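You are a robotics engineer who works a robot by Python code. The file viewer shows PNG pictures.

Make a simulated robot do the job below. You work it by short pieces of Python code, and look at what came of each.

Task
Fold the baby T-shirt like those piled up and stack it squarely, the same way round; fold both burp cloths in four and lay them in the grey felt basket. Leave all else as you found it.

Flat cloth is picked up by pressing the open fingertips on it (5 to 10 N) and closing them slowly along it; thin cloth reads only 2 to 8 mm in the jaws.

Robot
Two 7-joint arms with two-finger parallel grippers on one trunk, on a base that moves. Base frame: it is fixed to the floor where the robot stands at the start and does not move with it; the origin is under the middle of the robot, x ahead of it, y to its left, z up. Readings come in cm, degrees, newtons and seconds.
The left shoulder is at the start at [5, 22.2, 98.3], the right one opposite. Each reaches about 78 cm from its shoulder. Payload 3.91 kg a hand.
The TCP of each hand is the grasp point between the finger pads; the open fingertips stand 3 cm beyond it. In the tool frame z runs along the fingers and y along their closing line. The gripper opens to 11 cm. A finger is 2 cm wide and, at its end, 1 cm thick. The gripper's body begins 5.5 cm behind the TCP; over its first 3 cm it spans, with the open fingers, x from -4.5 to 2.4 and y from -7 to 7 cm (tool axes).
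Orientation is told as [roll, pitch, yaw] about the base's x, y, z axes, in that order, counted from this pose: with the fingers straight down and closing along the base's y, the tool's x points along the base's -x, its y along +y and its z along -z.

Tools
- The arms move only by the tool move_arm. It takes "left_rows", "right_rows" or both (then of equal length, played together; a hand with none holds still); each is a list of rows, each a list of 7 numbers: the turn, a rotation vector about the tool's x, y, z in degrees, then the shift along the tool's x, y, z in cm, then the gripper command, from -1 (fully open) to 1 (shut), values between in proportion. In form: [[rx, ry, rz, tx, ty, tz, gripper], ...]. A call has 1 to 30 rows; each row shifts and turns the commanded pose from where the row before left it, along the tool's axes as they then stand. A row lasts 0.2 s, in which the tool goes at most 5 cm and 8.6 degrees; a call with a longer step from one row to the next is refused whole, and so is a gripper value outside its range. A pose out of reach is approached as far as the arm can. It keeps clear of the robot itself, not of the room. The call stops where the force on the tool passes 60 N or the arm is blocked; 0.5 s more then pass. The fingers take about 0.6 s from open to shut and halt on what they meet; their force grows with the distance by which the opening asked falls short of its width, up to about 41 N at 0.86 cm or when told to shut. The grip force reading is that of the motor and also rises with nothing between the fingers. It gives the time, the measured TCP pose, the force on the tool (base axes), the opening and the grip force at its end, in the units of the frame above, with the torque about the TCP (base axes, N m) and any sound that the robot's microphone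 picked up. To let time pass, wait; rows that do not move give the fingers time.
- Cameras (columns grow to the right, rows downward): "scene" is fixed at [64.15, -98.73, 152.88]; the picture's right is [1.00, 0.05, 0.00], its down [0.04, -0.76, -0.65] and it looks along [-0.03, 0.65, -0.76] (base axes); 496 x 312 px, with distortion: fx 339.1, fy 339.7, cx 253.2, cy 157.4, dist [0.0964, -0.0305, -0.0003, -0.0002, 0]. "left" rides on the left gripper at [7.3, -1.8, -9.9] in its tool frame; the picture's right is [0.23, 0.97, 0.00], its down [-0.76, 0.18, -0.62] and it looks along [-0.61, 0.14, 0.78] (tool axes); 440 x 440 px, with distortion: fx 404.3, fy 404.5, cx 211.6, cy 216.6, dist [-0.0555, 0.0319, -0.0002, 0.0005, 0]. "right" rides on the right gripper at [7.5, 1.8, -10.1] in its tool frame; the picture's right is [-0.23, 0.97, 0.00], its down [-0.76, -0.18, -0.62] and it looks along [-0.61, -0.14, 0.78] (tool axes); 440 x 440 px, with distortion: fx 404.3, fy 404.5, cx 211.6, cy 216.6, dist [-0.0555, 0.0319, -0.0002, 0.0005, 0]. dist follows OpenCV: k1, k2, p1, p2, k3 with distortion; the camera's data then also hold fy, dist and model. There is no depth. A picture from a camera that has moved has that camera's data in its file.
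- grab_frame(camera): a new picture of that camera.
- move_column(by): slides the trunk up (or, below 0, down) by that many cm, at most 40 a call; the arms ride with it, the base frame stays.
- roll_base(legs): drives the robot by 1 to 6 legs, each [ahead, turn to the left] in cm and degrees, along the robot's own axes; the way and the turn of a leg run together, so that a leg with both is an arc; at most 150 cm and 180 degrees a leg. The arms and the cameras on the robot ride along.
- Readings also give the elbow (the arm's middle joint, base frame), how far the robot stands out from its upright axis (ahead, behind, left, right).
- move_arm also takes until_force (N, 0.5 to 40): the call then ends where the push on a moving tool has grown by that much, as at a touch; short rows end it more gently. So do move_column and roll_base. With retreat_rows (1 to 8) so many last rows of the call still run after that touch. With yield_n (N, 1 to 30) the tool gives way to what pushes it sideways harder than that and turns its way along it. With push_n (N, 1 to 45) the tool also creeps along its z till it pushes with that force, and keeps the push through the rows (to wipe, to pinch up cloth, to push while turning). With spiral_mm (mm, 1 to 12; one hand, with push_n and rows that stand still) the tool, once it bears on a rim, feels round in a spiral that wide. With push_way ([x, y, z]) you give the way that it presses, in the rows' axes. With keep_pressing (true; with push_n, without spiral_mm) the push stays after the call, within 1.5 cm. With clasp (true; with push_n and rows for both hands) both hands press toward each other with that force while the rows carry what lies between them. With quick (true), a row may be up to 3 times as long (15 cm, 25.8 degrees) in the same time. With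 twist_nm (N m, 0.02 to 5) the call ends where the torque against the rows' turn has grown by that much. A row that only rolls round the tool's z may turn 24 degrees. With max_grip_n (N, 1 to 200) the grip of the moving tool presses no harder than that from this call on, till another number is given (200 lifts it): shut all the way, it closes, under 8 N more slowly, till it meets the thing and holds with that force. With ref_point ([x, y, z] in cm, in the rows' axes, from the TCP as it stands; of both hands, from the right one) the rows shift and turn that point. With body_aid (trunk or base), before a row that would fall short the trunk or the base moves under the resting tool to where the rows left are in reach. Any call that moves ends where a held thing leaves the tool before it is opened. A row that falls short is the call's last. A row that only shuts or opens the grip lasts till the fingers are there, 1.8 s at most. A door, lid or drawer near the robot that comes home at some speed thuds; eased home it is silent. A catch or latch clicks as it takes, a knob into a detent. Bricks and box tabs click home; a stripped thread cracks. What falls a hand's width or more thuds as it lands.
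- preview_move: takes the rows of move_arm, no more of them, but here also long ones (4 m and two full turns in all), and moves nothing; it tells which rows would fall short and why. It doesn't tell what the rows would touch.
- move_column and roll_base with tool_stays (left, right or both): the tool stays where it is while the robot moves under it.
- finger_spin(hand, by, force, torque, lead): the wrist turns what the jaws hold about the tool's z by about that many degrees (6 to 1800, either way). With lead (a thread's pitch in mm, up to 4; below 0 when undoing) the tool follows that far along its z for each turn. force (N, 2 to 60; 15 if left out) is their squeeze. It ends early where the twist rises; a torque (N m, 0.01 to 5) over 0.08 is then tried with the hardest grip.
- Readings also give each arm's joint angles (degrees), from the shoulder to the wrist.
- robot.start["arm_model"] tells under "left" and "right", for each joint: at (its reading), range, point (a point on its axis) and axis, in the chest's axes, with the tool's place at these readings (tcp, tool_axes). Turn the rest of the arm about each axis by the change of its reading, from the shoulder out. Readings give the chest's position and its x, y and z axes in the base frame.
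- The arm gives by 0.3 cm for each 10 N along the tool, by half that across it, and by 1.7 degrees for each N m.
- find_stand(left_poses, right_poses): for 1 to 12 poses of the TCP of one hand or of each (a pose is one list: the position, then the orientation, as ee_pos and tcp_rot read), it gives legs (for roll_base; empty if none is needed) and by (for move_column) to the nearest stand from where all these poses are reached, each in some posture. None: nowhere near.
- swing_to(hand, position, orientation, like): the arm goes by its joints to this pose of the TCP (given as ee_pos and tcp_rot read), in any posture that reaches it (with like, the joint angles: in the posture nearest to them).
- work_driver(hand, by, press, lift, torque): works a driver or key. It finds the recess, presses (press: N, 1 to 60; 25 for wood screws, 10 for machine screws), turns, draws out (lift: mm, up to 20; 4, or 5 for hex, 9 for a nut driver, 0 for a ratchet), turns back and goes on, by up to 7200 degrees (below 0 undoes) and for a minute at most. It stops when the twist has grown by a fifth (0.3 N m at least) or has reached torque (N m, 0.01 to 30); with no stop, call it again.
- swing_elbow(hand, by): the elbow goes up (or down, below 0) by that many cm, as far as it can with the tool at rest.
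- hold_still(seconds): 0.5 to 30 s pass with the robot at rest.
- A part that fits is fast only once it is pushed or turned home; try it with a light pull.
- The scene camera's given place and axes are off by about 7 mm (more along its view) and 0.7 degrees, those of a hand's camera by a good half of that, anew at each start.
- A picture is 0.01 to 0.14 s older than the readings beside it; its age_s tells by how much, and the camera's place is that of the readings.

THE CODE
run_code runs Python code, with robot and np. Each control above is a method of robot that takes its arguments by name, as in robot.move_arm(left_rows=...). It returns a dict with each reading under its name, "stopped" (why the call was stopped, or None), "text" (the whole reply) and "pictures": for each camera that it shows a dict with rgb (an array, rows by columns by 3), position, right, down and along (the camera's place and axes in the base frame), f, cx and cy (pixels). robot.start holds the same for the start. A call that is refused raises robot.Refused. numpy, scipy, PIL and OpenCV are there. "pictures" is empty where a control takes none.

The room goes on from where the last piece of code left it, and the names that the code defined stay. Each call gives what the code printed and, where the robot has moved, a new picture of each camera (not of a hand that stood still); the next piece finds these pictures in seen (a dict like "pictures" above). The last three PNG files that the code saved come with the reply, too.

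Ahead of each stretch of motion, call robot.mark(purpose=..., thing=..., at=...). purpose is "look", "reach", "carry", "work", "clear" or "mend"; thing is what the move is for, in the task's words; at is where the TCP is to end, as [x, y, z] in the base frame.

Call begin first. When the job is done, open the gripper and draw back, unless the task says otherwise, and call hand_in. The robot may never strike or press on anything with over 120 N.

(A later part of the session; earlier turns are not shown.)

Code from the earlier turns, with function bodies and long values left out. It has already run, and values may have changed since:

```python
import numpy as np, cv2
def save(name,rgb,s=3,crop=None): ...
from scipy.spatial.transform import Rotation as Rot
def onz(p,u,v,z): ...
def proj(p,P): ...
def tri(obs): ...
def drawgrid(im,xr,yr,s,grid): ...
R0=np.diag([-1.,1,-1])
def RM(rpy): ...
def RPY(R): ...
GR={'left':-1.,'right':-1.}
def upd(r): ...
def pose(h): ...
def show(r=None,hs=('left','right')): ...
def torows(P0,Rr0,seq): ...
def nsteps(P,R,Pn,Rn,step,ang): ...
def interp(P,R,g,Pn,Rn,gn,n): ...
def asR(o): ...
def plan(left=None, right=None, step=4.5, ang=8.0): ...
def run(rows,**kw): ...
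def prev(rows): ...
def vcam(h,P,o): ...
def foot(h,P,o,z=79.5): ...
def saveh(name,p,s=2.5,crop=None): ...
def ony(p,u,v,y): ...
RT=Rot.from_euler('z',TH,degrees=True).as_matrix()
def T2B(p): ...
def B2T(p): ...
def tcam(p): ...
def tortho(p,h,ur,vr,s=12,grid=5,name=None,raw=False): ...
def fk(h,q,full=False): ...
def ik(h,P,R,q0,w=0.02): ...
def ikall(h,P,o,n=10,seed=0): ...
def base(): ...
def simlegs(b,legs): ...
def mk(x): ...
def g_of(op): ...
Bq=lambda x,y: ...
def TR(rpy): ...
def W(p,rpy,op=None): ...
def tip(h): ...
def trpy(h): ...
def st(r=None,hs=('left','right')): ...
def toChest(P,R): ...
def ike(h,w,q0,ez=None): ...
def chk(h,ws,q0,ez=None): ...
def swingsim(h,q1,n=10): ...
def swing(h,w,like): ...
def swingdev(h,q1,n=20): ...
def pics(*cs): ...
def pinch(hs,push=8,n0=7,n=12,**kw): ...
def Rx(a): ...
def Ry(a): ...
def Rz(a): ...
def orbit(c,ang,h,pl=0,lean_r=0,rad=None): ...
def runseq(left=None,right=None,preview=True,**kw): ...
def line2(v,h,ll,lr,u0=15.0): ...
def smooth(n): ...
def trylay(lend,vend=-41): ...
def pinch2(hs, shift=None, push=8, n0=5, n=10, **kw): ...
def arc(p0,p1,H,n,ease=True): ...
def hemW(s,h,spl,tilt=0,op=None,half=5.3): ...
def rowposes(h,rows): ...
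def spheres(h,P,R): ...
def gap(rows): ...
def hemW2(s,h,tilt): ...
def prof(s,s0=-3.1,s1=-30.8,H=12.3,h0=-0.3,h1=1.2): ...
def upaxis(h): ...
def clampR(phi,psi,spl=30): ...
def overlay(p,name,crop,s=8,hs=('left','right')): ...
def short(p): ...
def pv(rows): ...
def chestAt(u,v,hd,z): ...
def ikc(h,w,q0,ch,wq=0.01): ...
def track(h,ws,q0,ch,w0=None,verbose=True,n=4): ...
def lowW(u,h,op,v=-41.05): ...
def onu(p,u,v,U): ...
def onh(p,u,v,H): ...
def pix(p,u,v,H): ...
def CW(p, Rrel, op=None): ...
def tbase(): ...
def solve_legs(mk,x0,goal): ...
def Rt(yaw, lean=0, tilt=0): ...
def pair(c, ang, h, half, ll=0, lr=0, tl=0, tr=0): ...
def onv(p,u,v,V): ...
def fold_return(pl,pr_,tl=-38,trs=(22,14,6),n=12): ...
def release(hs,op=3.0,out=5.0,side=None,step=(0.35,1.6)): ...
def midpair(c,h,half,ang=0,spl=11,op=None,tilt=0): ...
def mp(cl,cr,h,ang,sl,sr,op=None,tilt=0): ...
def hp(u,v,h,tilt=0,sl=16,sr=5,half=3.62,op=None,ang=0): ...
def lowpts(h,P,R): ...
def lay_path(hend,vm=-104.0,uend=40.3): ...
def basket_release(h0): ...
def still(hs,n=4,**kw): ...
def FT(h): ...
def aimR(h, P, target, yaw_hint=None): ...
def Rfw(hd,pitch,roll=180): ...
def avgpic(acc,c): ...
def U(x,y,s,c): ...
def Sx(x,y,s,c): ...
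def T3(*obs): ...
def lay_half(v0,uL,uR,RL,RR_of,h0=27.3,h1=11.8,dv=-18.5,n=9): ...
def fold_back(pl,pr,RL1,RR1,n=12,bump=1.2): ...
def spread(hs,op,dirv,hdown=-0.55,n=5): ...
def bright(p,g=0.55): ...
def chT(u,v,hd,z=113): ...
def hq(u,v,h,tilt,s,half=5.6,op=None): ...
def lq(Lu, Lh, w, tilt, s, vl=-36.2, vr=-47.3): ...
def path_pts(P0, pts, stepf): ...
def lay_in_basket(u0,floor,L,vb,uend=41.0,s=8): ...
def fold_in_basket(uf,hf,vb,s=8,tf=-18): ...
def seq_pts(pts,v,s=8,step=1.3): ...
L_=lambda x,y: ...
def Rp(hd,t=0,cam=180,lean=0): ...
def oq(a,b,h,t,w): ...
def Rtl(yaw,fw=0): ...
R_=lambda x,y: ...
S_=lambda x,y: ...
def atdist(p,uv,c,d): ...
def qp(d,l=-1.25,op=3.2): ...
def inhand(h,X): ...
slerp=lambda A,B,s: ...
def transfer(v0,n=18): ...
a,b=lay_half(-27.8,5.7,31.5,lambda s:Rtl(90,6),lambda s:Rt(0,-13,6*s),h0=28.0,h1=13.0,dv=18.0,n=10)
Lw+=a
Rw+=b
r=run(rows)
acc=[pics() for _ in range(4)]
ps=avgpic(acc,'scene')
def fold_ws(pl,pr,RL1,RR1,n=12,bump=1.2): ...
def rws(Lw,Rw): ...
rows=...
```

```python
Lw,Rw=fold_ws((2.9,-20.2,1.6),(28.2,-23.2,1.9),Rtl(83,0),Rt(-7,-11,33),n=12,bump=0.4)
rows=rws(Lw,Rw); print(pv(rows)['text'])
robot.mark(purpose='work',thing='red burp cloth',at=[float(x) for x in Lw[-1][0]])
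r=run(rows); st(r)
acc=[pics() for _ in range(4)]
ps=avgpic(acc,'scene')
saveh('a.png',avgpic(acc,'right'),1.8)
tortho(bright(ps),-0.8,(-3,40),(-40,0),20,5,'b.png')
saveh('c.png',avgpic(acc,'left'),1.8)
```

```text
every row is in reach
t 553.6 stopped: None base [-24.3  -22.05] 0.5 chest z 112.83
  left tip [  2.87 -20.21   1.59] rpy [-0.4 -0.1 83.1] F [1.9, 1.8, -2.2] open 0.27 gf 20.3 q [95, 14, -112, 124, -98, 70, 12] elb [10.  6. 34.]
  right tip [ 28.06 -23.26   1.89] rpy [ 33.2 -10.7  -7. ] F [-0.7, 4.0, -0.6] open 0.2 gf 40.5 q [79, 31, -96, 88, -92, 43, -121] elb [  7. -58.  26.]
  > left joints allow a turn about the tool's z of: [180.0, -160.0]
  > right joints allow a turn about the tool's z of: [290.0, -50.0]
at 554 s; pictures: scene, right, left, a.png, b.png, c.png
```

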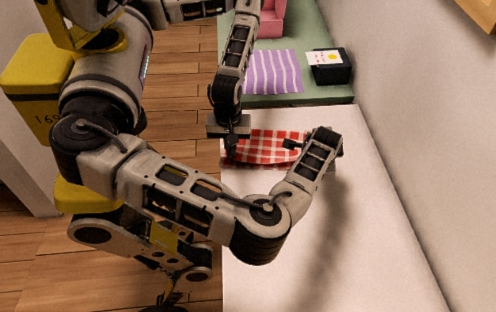

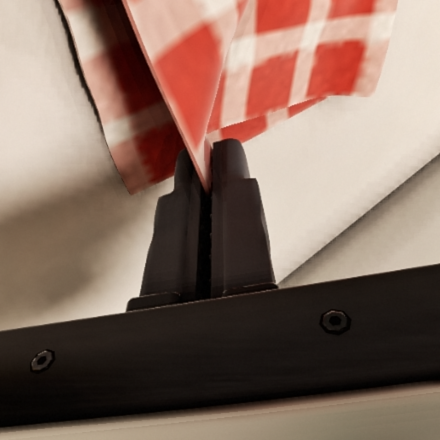

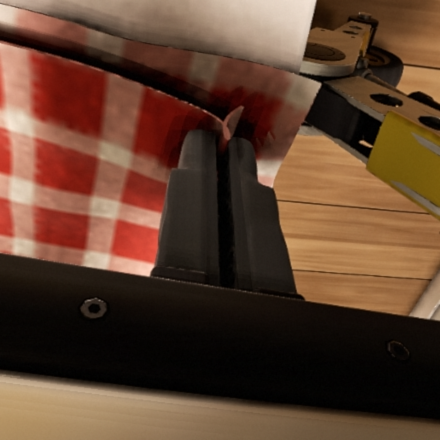

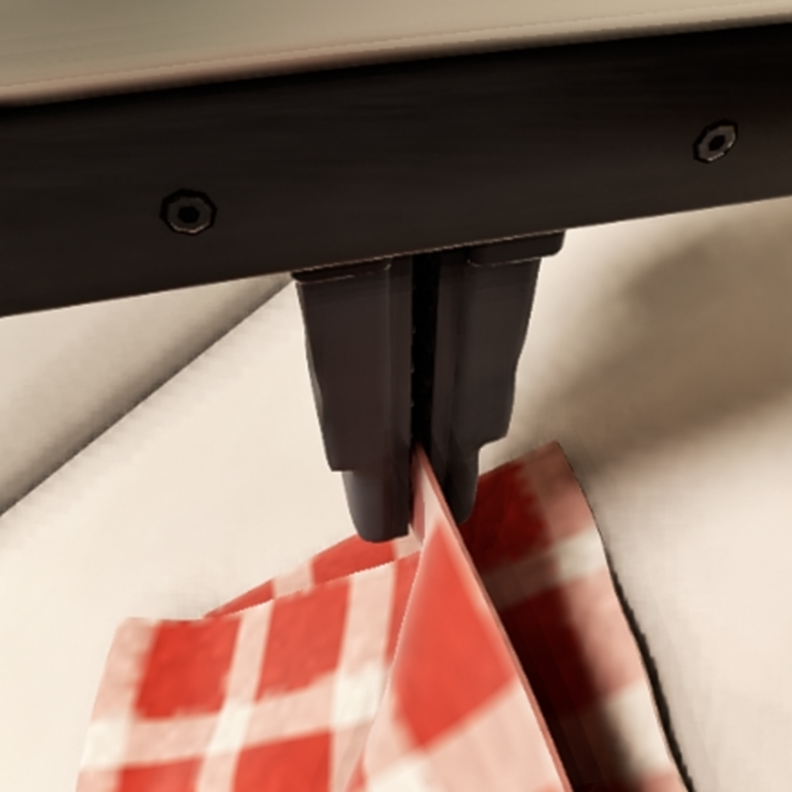

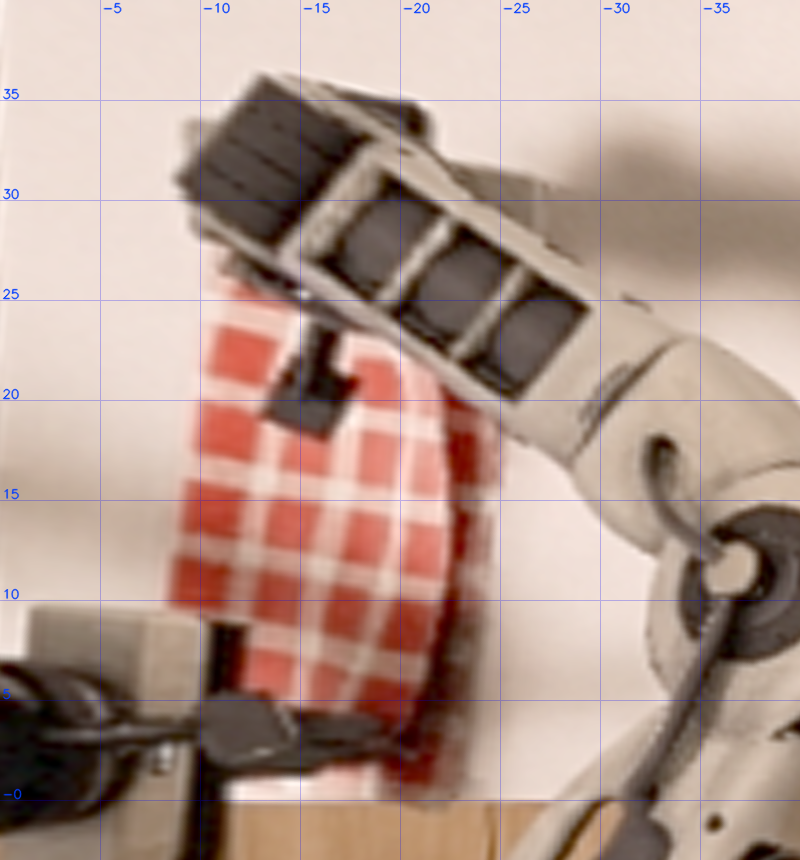

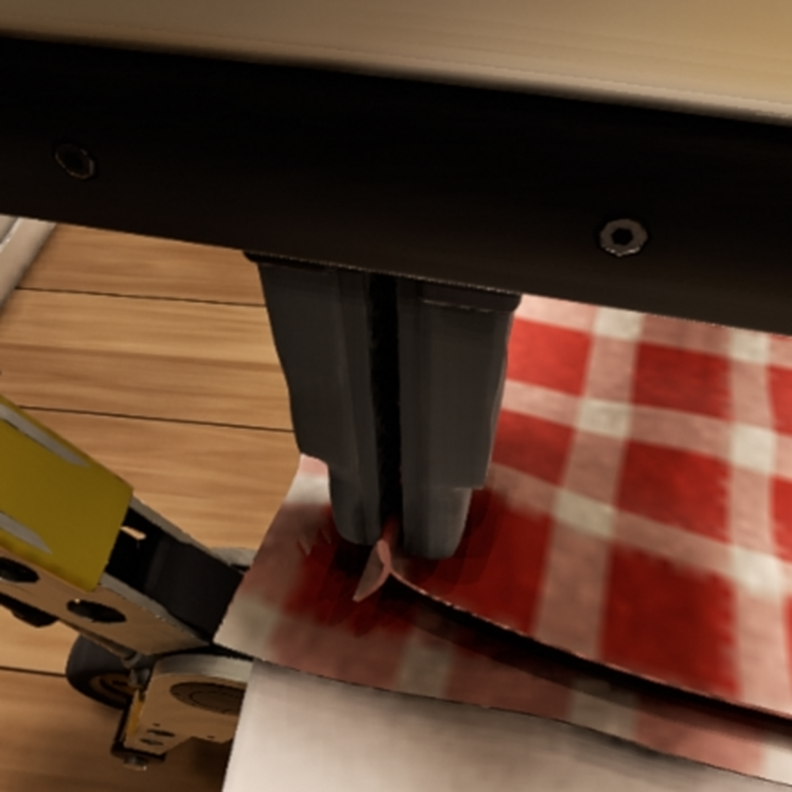

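```python
pl_=avgpic(acc,'left'); pr_=avgpic(acc,'right')
c=(0,0)
for nm,p,xy,h in [('R low corner',pr_,(556,441),-0.8),('R low edge',pr_,(690,790),-0.8),('R fold corner',pr_,(122,619),0.0),('R low side',pr_,(350,537),-0.8),('R top side',pr_,(300,590),0.3),
   ('L low corner',pl_,(214,641),-0.8),('L low edge',pl_,(790,775),-0.8),('L tab',pl_,(355,600),1.3),('L top edge',pl_,(790,712),0.8),('L top edge2',pl_,(560,648),1.2)]:
    print(nm,onh(p,*U(*xy,1.8,c),h))
tortho(bright(pl_),-0.7,(-4,14),(-27,-9),40,2,'a.png')
tortho(bright(pr_),-0.7,(20,36),(-30,-8),40,2,'b.png')
```

```text
R low corner [ 29.82 -26.27  -0.8 ]
R low edge [ 21.94 -25.35  -0.8 ]
R fold corner [ 32.84 -12.1    0.  ]
R low side [ 31.04 -20.19  -0.8 ]
R top side [ 29.38 -19.14   0.3 ]
L low corner [ -1.08 -22.48  -0.8 ]
L low edge [ 10.76 -23.87  -0.8 ]
L tab [  2.03 -22.09   1.3 ]
L top edge [ 10.23 -23.18   0.8 ]
L top edge2 [  5.95 -22.56   1.2 ]
at 554 s; pictures: a.png, b.png
```

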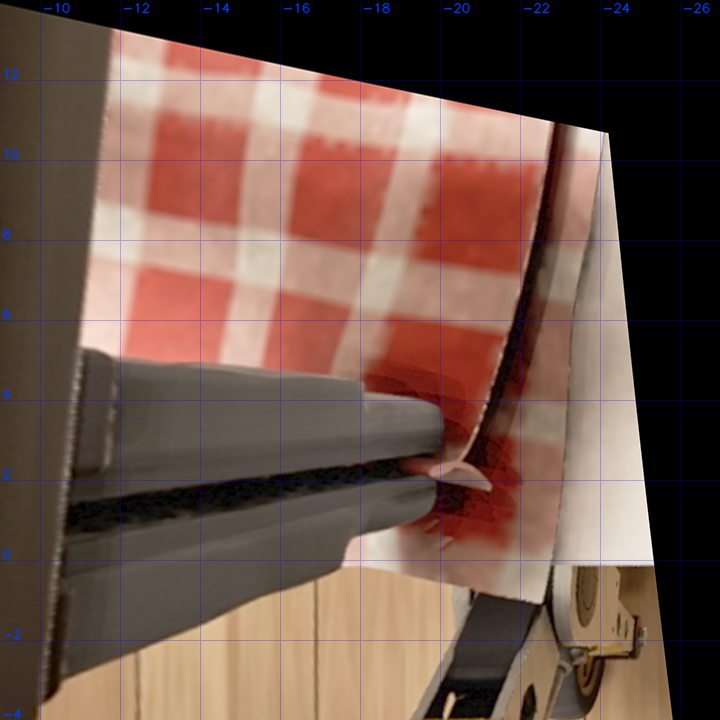

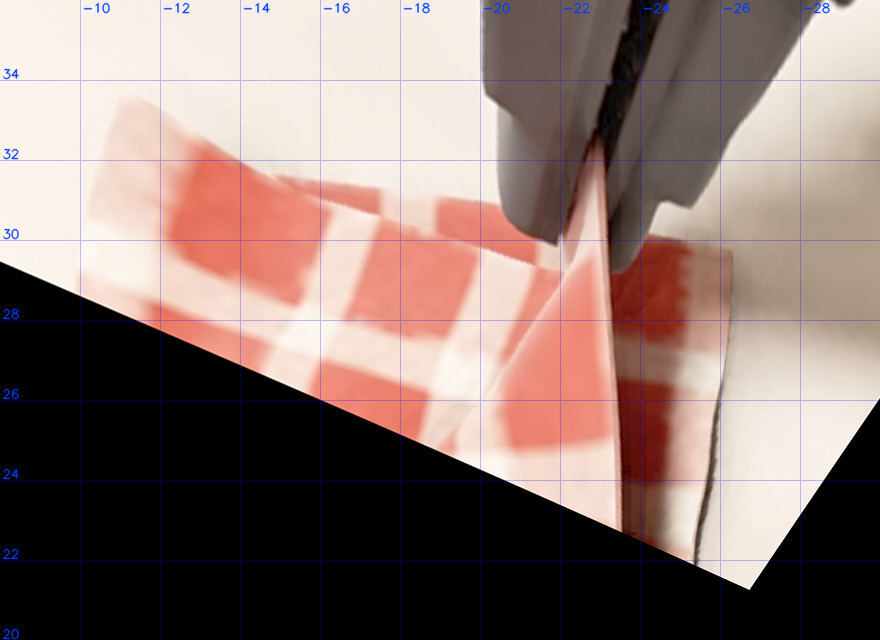

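```python
Lw,Rw=fold_ws((3.5,-21.65,-0.5),(28.8,-24.4,0.55),Rtl(83,0),Rt(-7,-10,38),n=5,bump=0.3)
rows=rws(Lw,Rw); print(pv(rows)['text'])
robot.mark(purpose='work',thing='red burp cloth',at=[float(x) for x in Lw[-1][0]])
r=run(rows); st(r)
acc=[pics() for _ in range(4)]
ps=avgpic(acc,'scene');pl_=avgpic(acc,'left'); pr_=avgpic(acc,'right')
tortho(bright(pl_),-0.7,(-4,14),(-27,-9),40,2,'a.png')
tortho(bright(pr_),-0.7,(20,36),(-30,-8),40,2,'b.png')
tortho(bright(ps),-0.8,(-3,40),(-40,0),20,5,'c.png')
```

```text
every row is in reach
t 555.1 stopped: None base [-24.3  -22.05] 0.5 chest z 112.83
  left tip [  3.49 -21.67  -0.48] rpy [ 0.   0.  83.1] F [0.9, -0.9, 0.0] open 0.27 gf 21.0 q [92, 11, -114, 119, -99, 69, 11] elb [10.  4. 32.]
  right tip [ 28.88 -24.33   0.59] rpy [ 37.8 -10.4  -6.9] F [0.8, 1.5, 0.7] open 0.2 gf 40.6 q [74, 33, -94, 84, -86, 40, -132] elb [  6. -59.  25.]
  > left joints allow a turn about the tool's z of: [180.0, -180.0]
  > right joints allow a turn about the tool's z of: [360.0, -40.0]
at 555 s; pictures: scene, right, left, a.png, b.png, c.png
```

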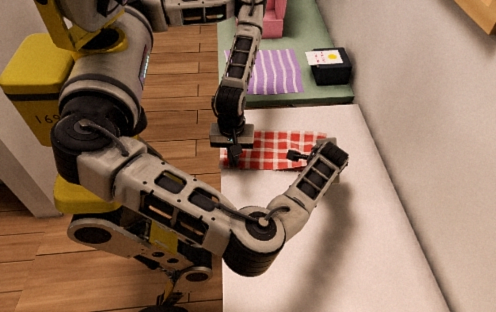

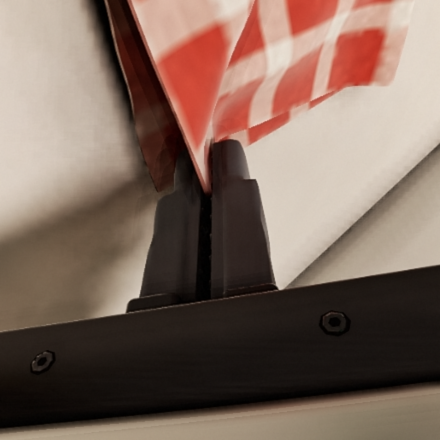

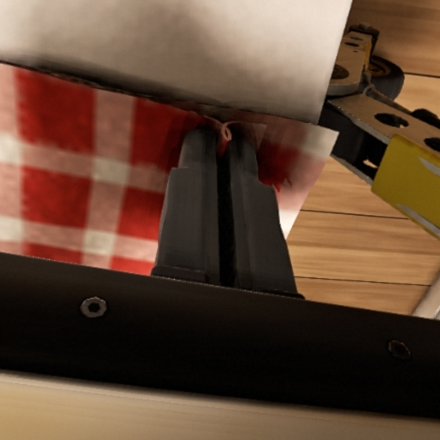

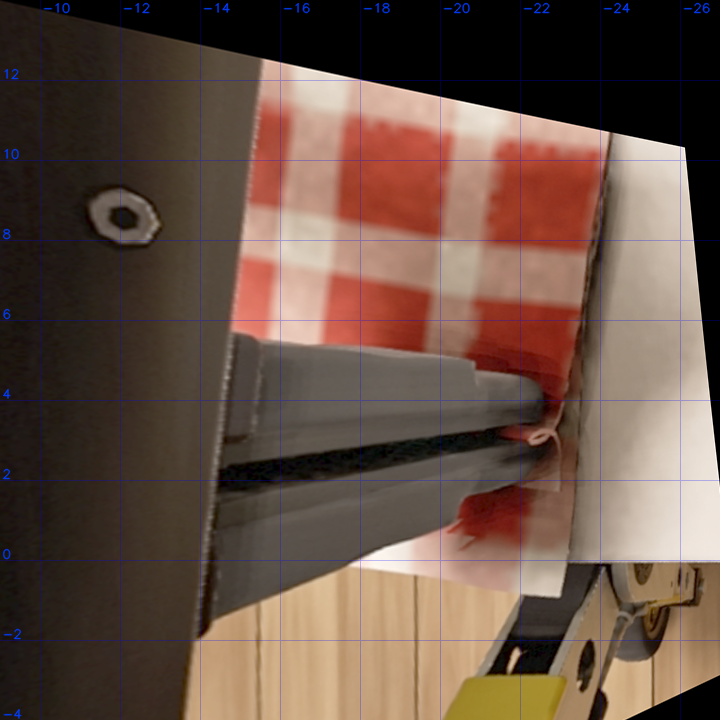

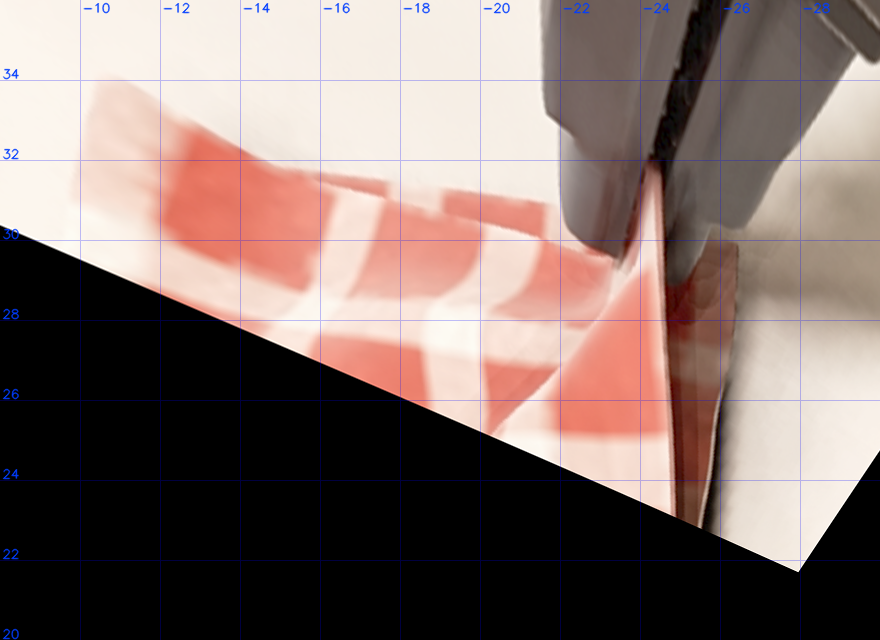

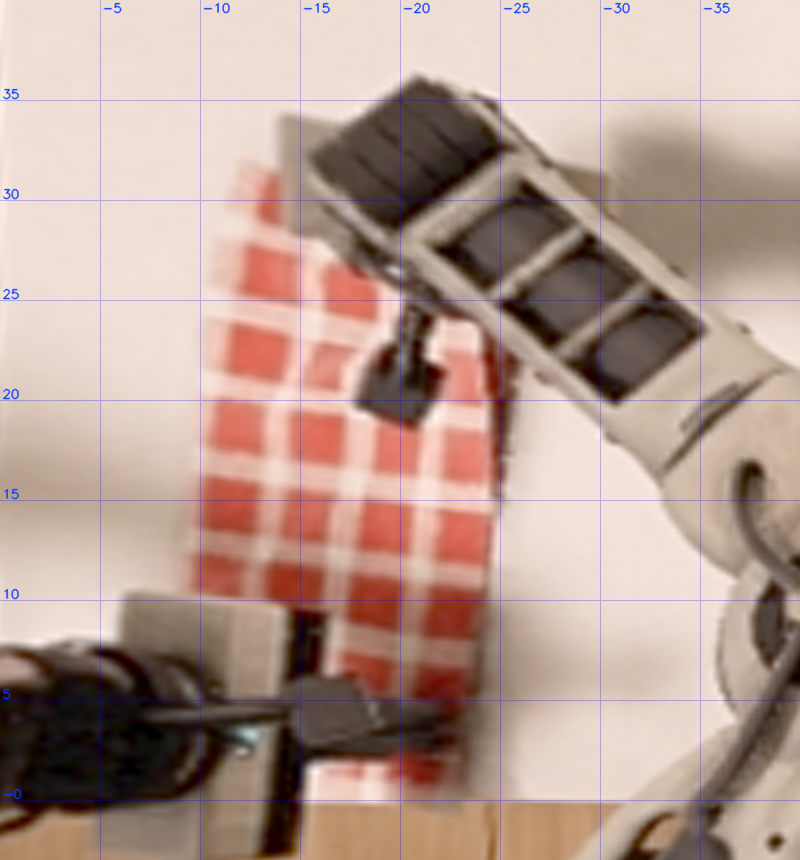

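```python
RLn=pose('left')[1]; RRn=pose('right')[1]
d=np.array([-0.993,0.12,0]); t0=np.array([3.5,-21.7,-0.68])
Lw=[W(t0,RLn)]+[W(t0+d*(op-0.27)/2,RLn,op) for op in (0.8,1.35,1.9,2.45,3.0,3.0,3.0)]
Rw=[W([28.9,-24.4,0.6],RRn),W([28.9,-24.4,0.7],RRn,1.5),W([28.9,-24.4,0.7],RRn,1.5),W([29.1,-25.1,0.95],RRn,1.5),W([29.3,-26.1,1.4],RRn,1.5),W([29.5,-27.3,2.2],RRn,1.5),W([29.6,-28.3,3.6],Rt(-7,-10,35),1.5),W([29.6,-28.8,5.0],Rt(-7,-10,31),1.5)]
rows=rws(Lw,Rw); print(pv(rows)['text'])
robot.mark(purpose='clear',thing='red burp cloth',at=[float(x) for x in Rw[-1][0]])
r=run(rows); st(r)
acc=[pics() for _ in range(4)]
ps=avgpic(acc,'scene');pl_=avgpic(acc,'left'); pr_=avgpic(acc,'right')
saveh('a.png',bright(pl_),2)
tortho(bright(pr_),-0.7,(18,36),(-30,-8),40,2,'b.png')
tortho(bright(ps),-0.8,(-3,40),(-40,0),20,5,'c.png')
```

```text
every row is in reach
t 557.2 stopped: None base [-24.3  -22.05] 0.5 chest z 112.82
  left tip [  2.12 -21.5   -0.62] rpy [ 0.3  0.  82.7] F [-0.1, 2.1, -1.0] open 3.0 gf 0.1 q [92, 11, -114, 121, -101, 69, 14] elb [10.  4. 32.]
  right tip [ 29.57 -28.81   4.99] rpy [31.  -9.8 -7.2] F [0.5, 3.8, -0.9] open 1.48 gf 0.0 q [82, 37, -93, 87, -86, 51, -129] elb [  6. -61.  28.]
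  > left joints allow a turn about the tool's z of: [180.0, -160.0]
  > right joints allow a turn about the tool's z of: [330.0, -40.0]
at 557 s; pictures: scene, right, left, a.png, b.png, c.png
```

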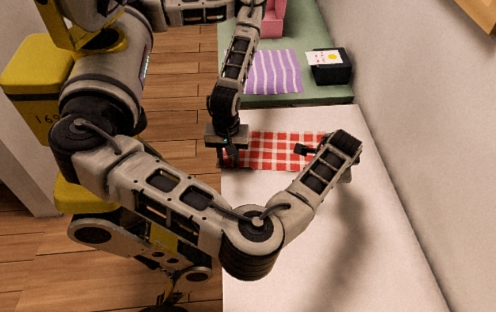

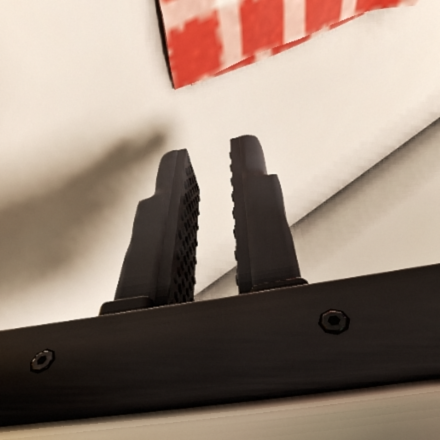

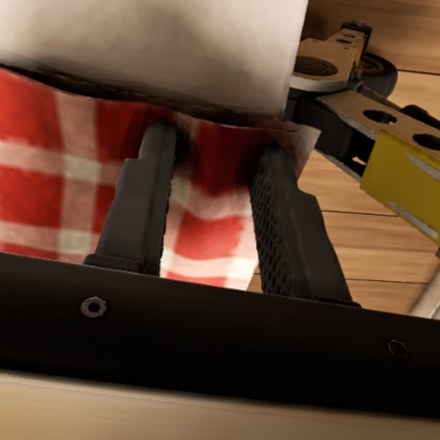

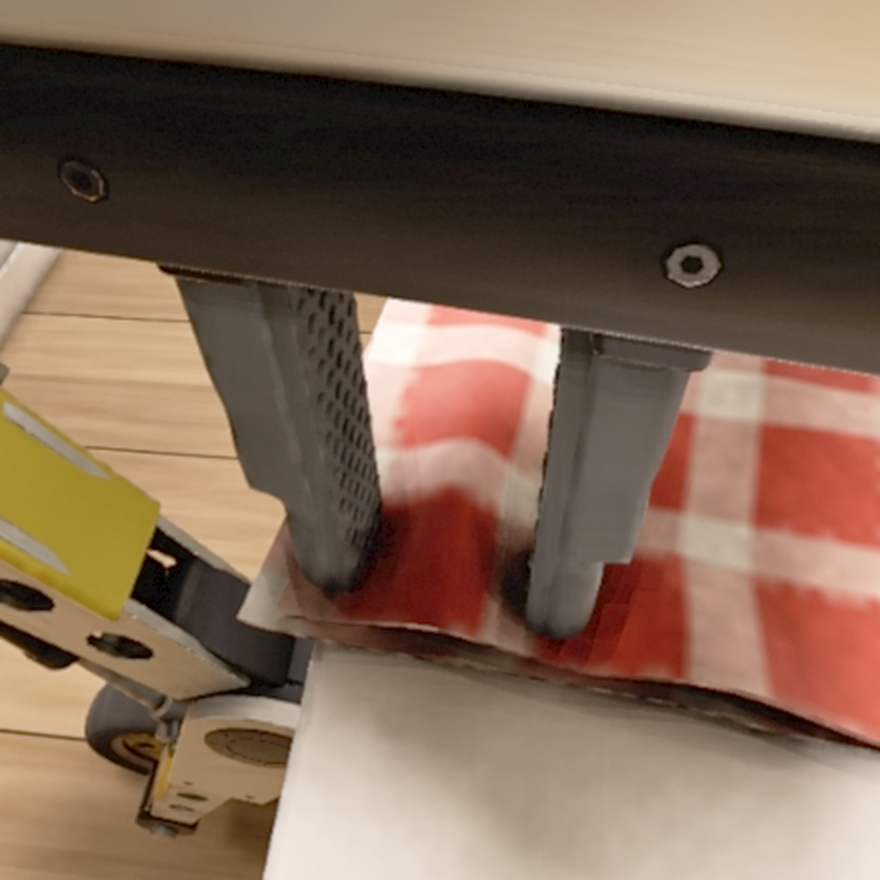

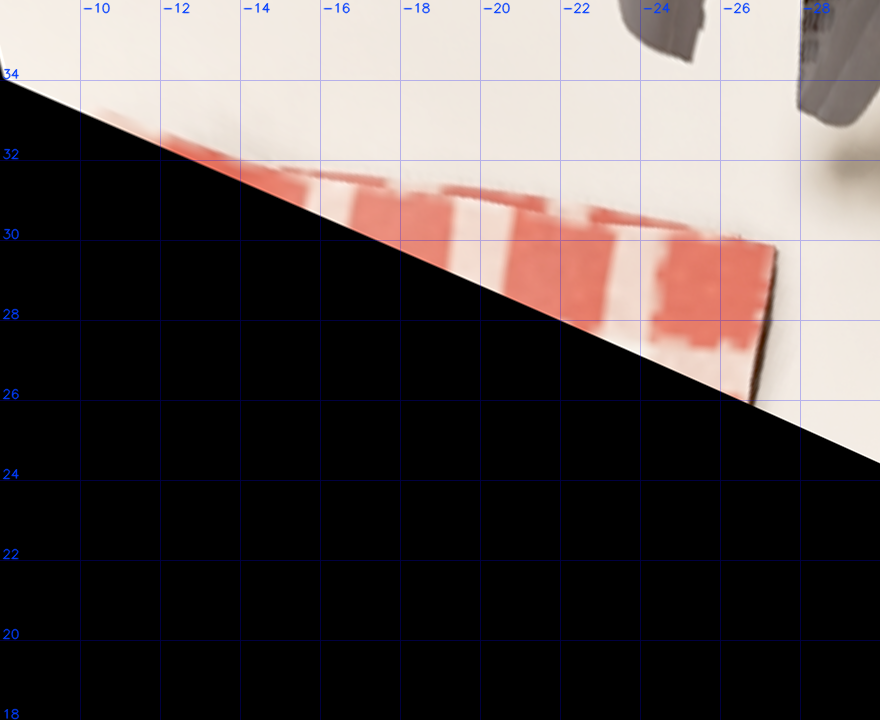

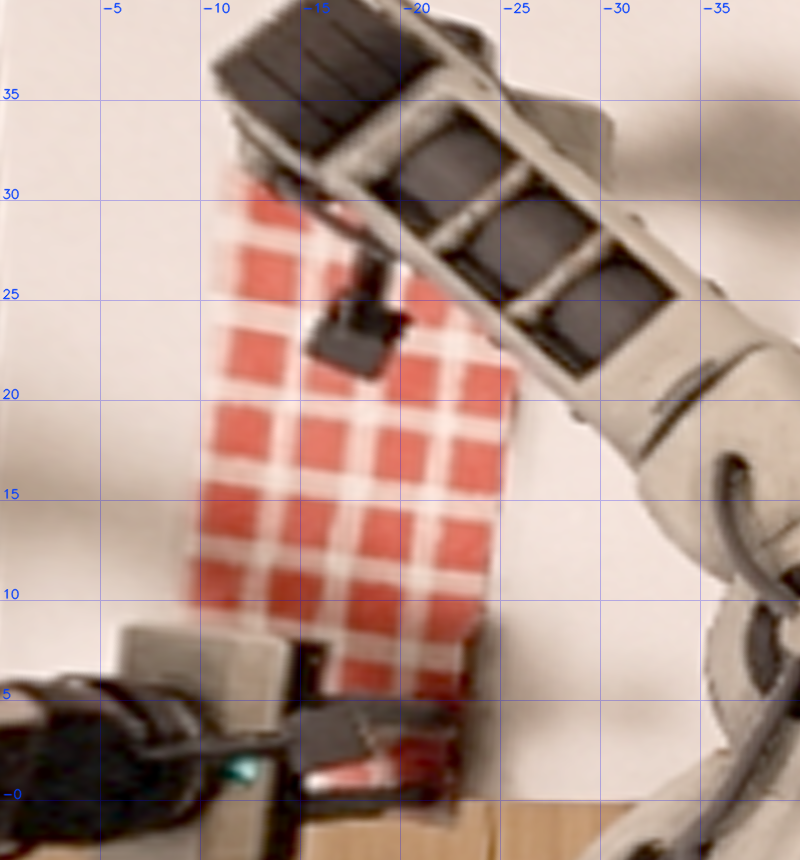

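```python
def lerp(a,b,s): return np.array(a,float)+(np.array(b,float)-np.array(a,float))*s
n=32
l0,r0=tip('left'),tip('right')
from scipy.interpolate import PchipInterpolator as PI
fl=PI([0,0.1,0.3,0.65,1],[[*l0,82.7,0,0],[2.4,-21.2,2.6,86,0,0],[7,-16,8,125,0,0],[17,-8.5,10,205,1,0],[26,-10.6,8,270,2,2]])
fr=PI([0,0.2,0.5,0.8,1],[[*r0,-7.2,-9.8,31],[28.5,-30,8,-55,-6,16],[27,-31,10,-137,0,0],[26,-28,9.5,-220,0,0],[26,-21.8,8,-270,0,0]])
Lw=[];Rw=[]
for i in range(1,n+1):
    s=i/n; a=fl(s); b=fr(s)
    op=float(np.interp(s,[0,0.15,1],[3.0,3.0,10.6])); opr=float(np.interp(s,[0,0.15,1],[1.5,1.5,10.6]))
    Lw.append(W(a[:3],RT@Ry(a[4])@Rx(-a[5])@Rz(a[3])@R0,op))
    Rw.append(W(b[:3],RT@Ry(a[4])@Rx(a[5])@RT.T@Rt(b[3],b[4],b[5]),opr))
rows=rws(Lw,Rw)
for k in rows: 
    A=np.array(rows[k]); print(k,np.linalg.norm(A[:,:3],axis=1).max(),np.linalg.norm(A[:,3:6],axis=1).max())
gap(rows)
q=hq(26,-16.2,8,2,2,op=10.6); print(np.abs(q[0][1]-Lw[-1][1]).max(),np.abs(q[1][1]-Rw[-1][1]).max())
def merge2(Lw,Rw): return rws(Lw[1::2],Rw[1::2])
print(pv(merge2(Lw,Rw))['text'])
```

```text
left_rows 7.559690143021452 1.6164338249110266
right_rows 9.024966274484202 1.2431354393704799
hand gap 1.7 (row 32), wall 7.2
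4.440892098500626e-16 4.163336342344337e-16
every row is in reach
at 557 s; pictures: scene
```

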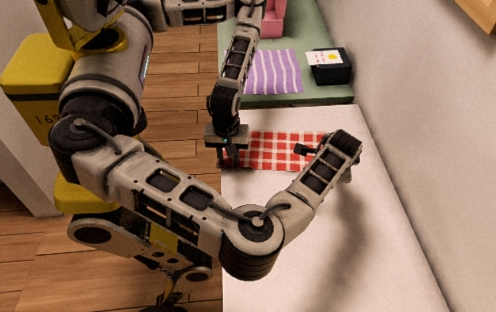

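```python
n=24
Lw=[];Rw=[]
for s in 0.75*np.arange(1,n+1)/n+0.25*smooth(n):
    a=fl(s); b=fr(s)
    op=float(np.interp(s,[0,0.15,1],[3.0,3.0,10.6])); opr=float(np.interp(s,[0,0.15,1],[1.5,1.5,10.6]))
    Lw.append(W(a[:3],RT@Ry(a[4])@Rx(-a[5])@Rz(a[3])@R0,op))
    Rw.append(W(b[:3],RT@Ry(a[4])@Rx(a[5])@RT.T@Rt(b[3],b[4],b[5]),opr))
rows=rws(Lw,Rw)
for k in rows: 
    A=np.array(rows[k]); print(k,np.linalg.norm(A[:,:3],axis=1).max(),np.linalg.norm(A[:,3:6],axis=1).max())
p=pv(rows)['text']; print(p); gap(rows)
if 'every row' in p:
    robot.mark(purpose='reach',thing='red burp cloth',at=[float(x) for x in hq(1.3,-16.2,-0.3,2,2)[0][0]])
    r=run(rows,quick=True); st(r)
    acc1=[pics() for _ in range(3)]
    if not r['stopped']:
        r=upd(robot.roll_base(legs=[[-28.3,0]])); st(r)
        acc=[pics() for _ in range(4)]
        ps=avgpic(acc,'scene');pl_=avgpic(acc,'left'); pr_=avgpic(acc,'right')
        tortho(bright(pl_),-0.7,(-6,20),(-30,-4),30,2,'a.png')
        tortho(bright(pr_),-0.7,(-6,20),(-30,-4),30,2,'b.png')
        tortho(bright(ps),-0.8,(-5,40),(-40,0),20,5,'c.png')
```

```text
left_rows 11.3777026123982 2.1675349329144082
right_rows 13.43673697922642 1.311742178835602
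every row is in reach
hand gap 1.7 (row 24), wall 7.2
t 562.5 stopped: None base [-24.29 -22.05] 0.5 chest z 112.79
  left tip [ 26.01 -10.55   7.95] rpy [ -2.   -2.2 -89.8] F [0.4, 1.3, -0.9] open 10.61 gf 0.1 q [102, 24, -113, 80, -73, 75, 141] elb [ 8. 11. 37.]
  right tip [ 25.96 -21.77   7.93] rpy [ 2.  -1.9 89.6] F [0.1, -0.5, 1.0] open 10.61 gf 0.0 q [94, 8, -100, 67, -80, 82, 150] elb [ 10. -46.  33.]
  > left joints allow a turn about the tool's z of: [310.0, -30.0]
  > right joints allow a turn about the tool's z of: [20.0, -320.0]
t 564.3 stopped: None base [-53.15 -22.34] 0.8 chest z 112.79
  left tip [ -2.95 -10.71   8.04] rpy [ -1.8  -2.2 -89.9] F [0.3, 0.3, -1.1] open 10.61 gf 0.1 q [102, 25, -113, 80, -73, 74, 141] elb [-21.  11.  37.]
  right tip [ -2.95 -21.95   8.04] rpy [ 1.8 -1.9 90. ] F [0.1, 2.0, 0.2] open 10.61 gf 0.0 q [94, 8, -100, 68, -80, 82, 149] elb [-18. -46.  33.]
at 564 s; pictures: scene, right, left, a.png, b.png, c.png
```

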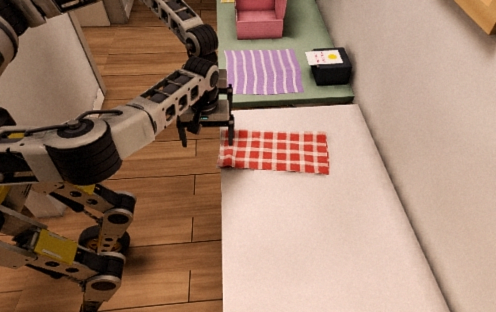

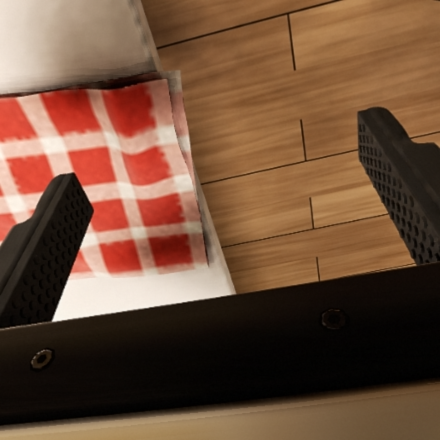

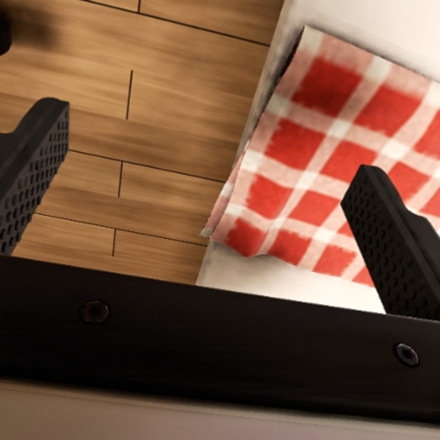

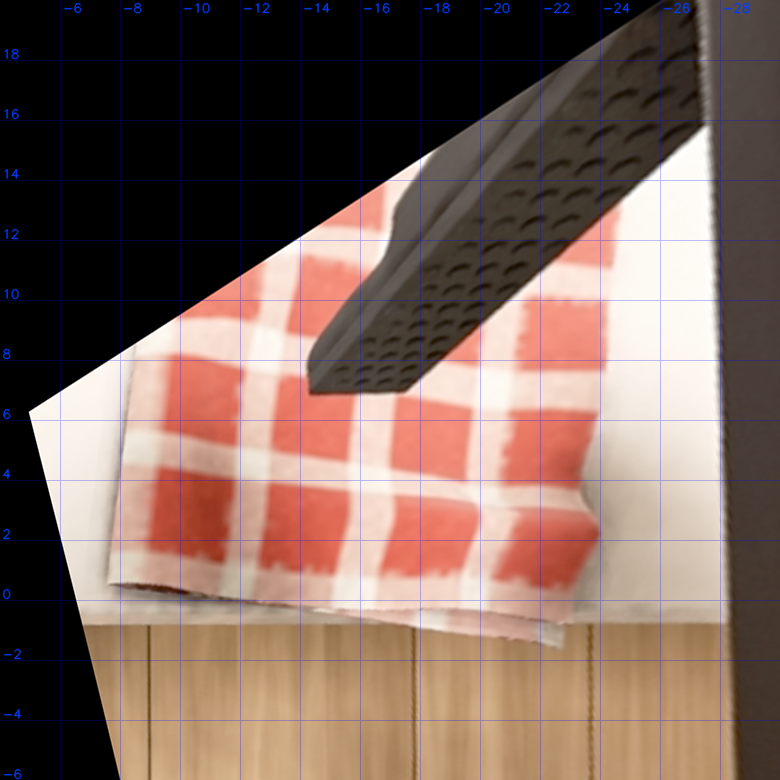

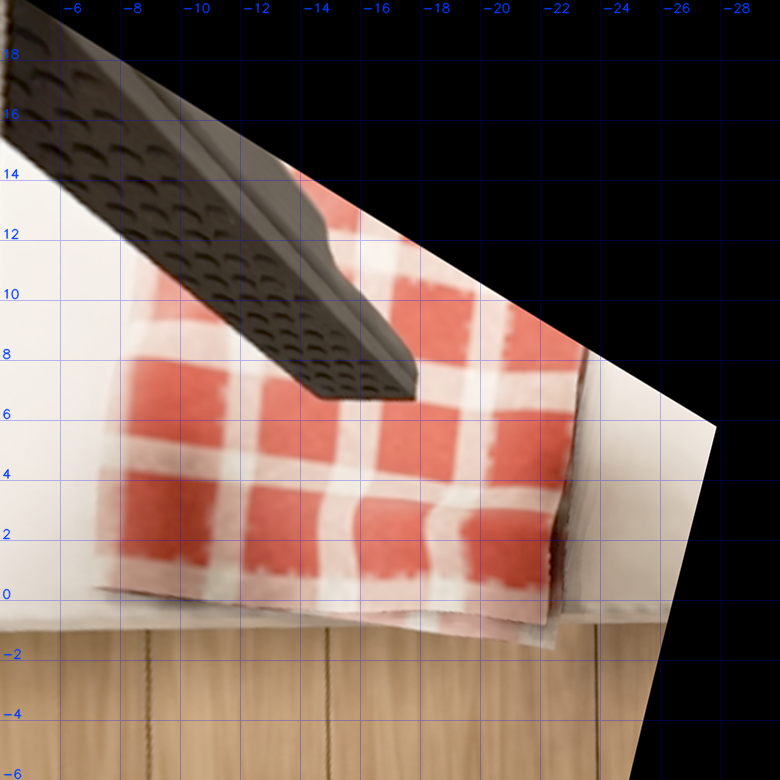

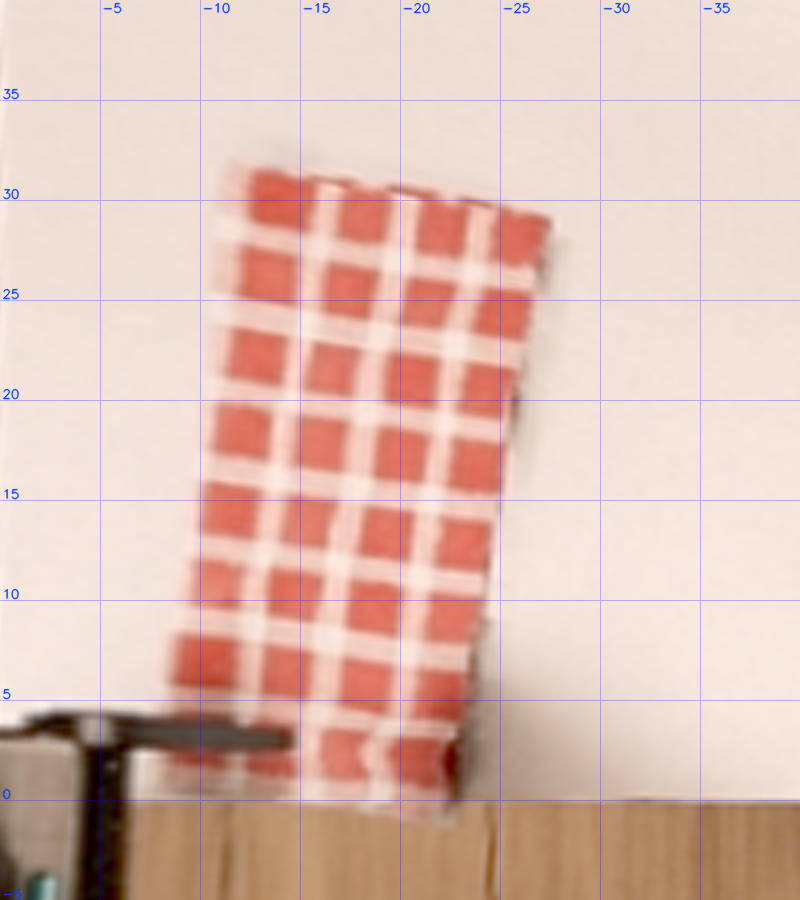

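```python
def hq2(uL,uR,v,h,tilt,s,half=5.6,op=None,dvL=0,dvR=0):
    return hq(uL,v+dvL,h,tilt,s,half,op)[0],hq(uR,v+dvR,h,tilt,s,half,op)[1]
ws=[hq2(*a,op=10.6) for a in [(-2.3,-2.5,-16.25,7.0,2,2),(-1.0,-1.6,-16.15,5.2,2,2),(0.3,-0.7,-16.05,3.2,2,2),(1.1,-0.1,-16.0,1.4,2,2),(1.4,0.1,-16.0,0.2,2,2),(1.4,0.1,-16.0,-0.35,2,2)]]
rows=rws([w[0] for w in ws],[w[1] for w in ws]); print(pv(rows)['text']); gap(rows)
robot.mark(purpose='reach',thing='red burp cloth',at=[float(x) for x in ws[-1][0][0]])
r=run(rows); st(r)
```

```text
every row is in reach
hand gap 1.7 (row 1), wall 34.9
t 565.9 stopped: None base [-53.15 -22.34] 0.8 chest z 112.79
  left tip [  1.46 -10.42  -0.48] rpy [ -2.   -2.2 -89.9] F [2.0, 1.3, -0.2] open 10.61 gf 0.0 q [90, 17, -114, 61, -75, 70, 130] elb [-19.   7.  31.]
  right tip [  0.14 -21.57  -0.4 ] rpy [ 2. -2. 90.] F [-0.7, 1.1, 0.2] open 10.61 gf 0.1 q [84, 0, -103, 50, -83, 76, 140] elb [-19. -43.  28.]
  > left joints allow a turn about the tool's z of: [300.0, -40.0]
  > right joints allow a turn about the tool's z of: [30.0, -310.0]
at 566 s; pictures: scene, right, left
```

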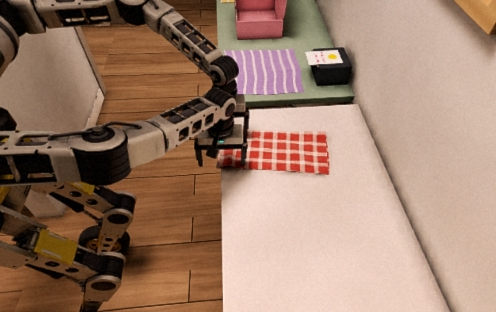

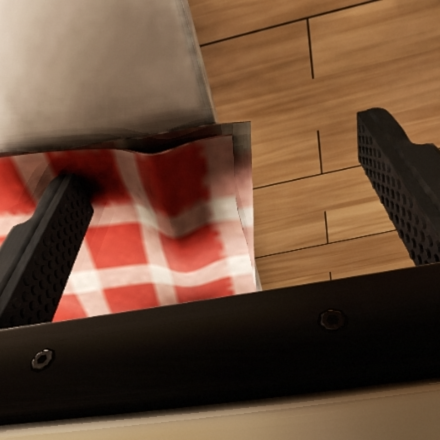

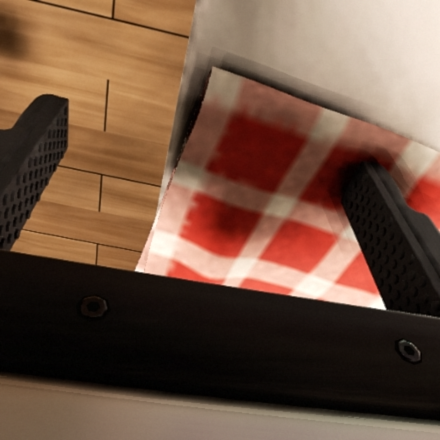

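```python
tl_,tr_=tip('left'),tip('right'); RL,RR=pose('left')[1],pose('right')[1]
S=[0,0]+list(0.5*smooth(8)+0.5*np.arange(1,9)/8)
Lw=[W(tl_+np.array([-4.4*s,0.1*s,0]),RL) for s in S]; Rw=[W(tr_+np.array([-3.05*s,0,0]),RR) for s in S]
rows=rws(Lw,Rw)
robot.mark(purpose='work',thing='red burp cloth',at=[float(x) for x in Lw[-1][0]])
r=run(rows,push_n=4); st(r)
acc=[pics() for _ in range(4)]
ps=avgpic(acc,'scene');pl_=avgpic(acc,'left'); pr_=avgpic(acc,'right')
tortho(bright(pl_),-0.7,(-8,12),(-28,-4),35,2,'a.png')
tortho(bright(pr_),-0.7,(-8,12),(-28,-4),35,2,'b.png')
tortho(bright(ps),-0.8,(-8,37),(-40,0),20,5,'c.png')
```

```text
t 568.4 stopped: None base [-53.15 -22.34] 0.8 chest z 112.79
  left tip [ -2.82 -10.28  -0.66] rpy [ -1.2  -2.2 -89.9] F [2.2, -0.2, 1.9] open 10.65 gf 0.7 q [93, 23, -116, 78, -79, 66, 140] elb [-20.  10.  32.]
  right tip [ -2.74 -21.53  -0.59] rpy [ 1.2 -2.  90. ] F [0.5, 2.0, 3.1] open 10.61 gf 0.2 q [85, 5, -104, 63, -85, 74, 148] elb [-18. -45.  29.]
  > left joints allow a turn about the tool's z of: [310.0, -30.0]
  > right joints allow a turn about the tool's z of: [20.0, -320.0]
at 569 s; pictures: scene, right, left, a.png, b.png, c.png
```

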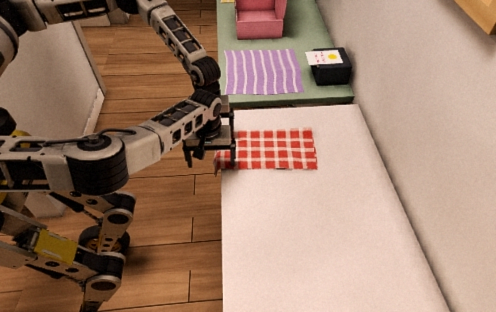

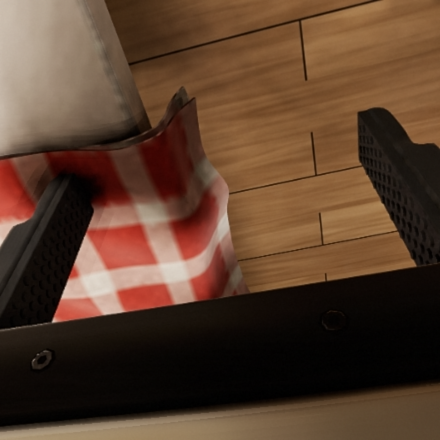

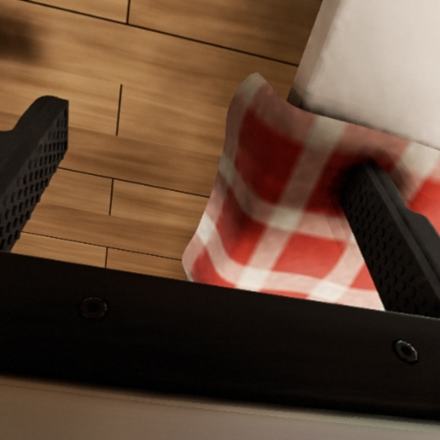

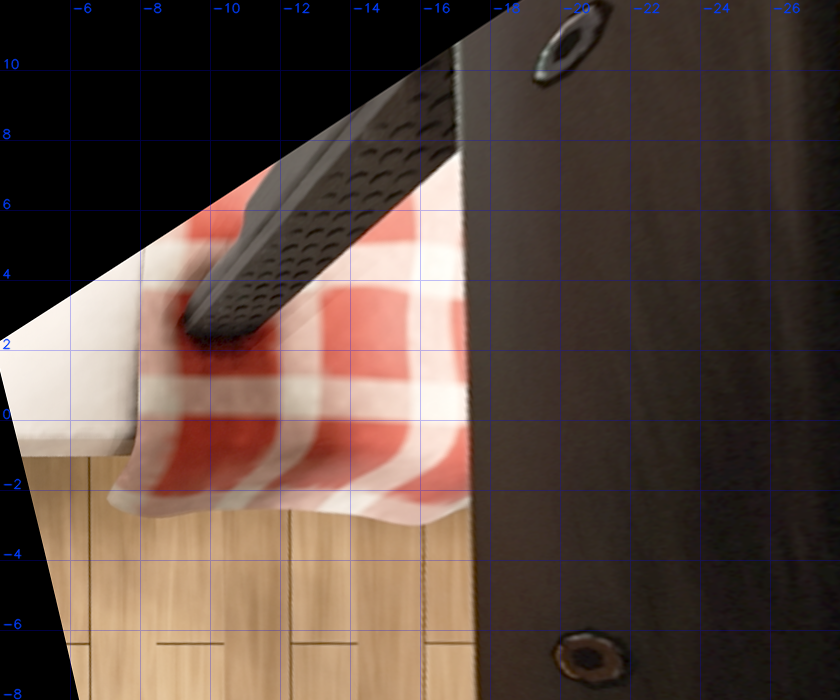

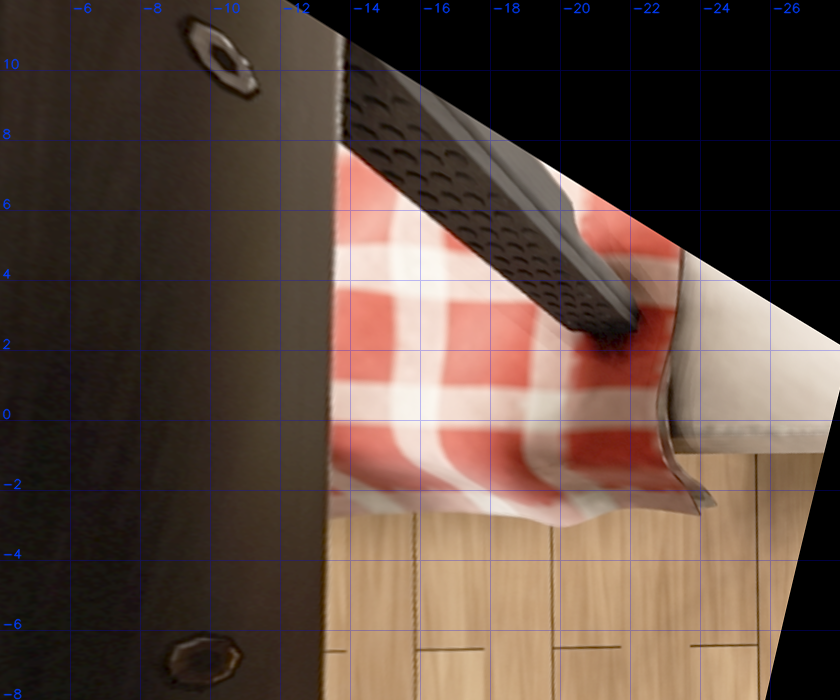

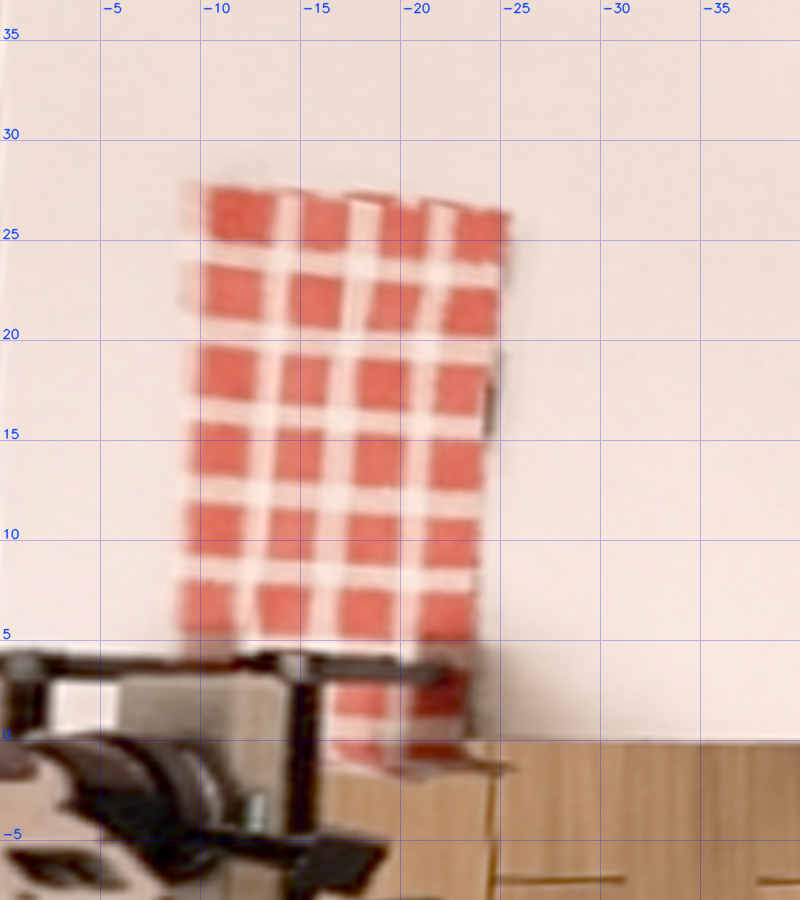

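```python
for p in (pl_,pr_): print(tcam(p)['position'])
save('a.png',bright(pl_)['rgb'],4,(180,0,400,200))
save('b.png',bright(pr_)['rgb'],4,(60,0,280,200))
save('c.png',bright(ps)['rgb'],10,(195,120,275,185))
```

```text
[-4.31 -2.66 11.93]
[ -4.22 -29.48  12.25]
at 569 s; pictures: a.png, b.png, c.png
```

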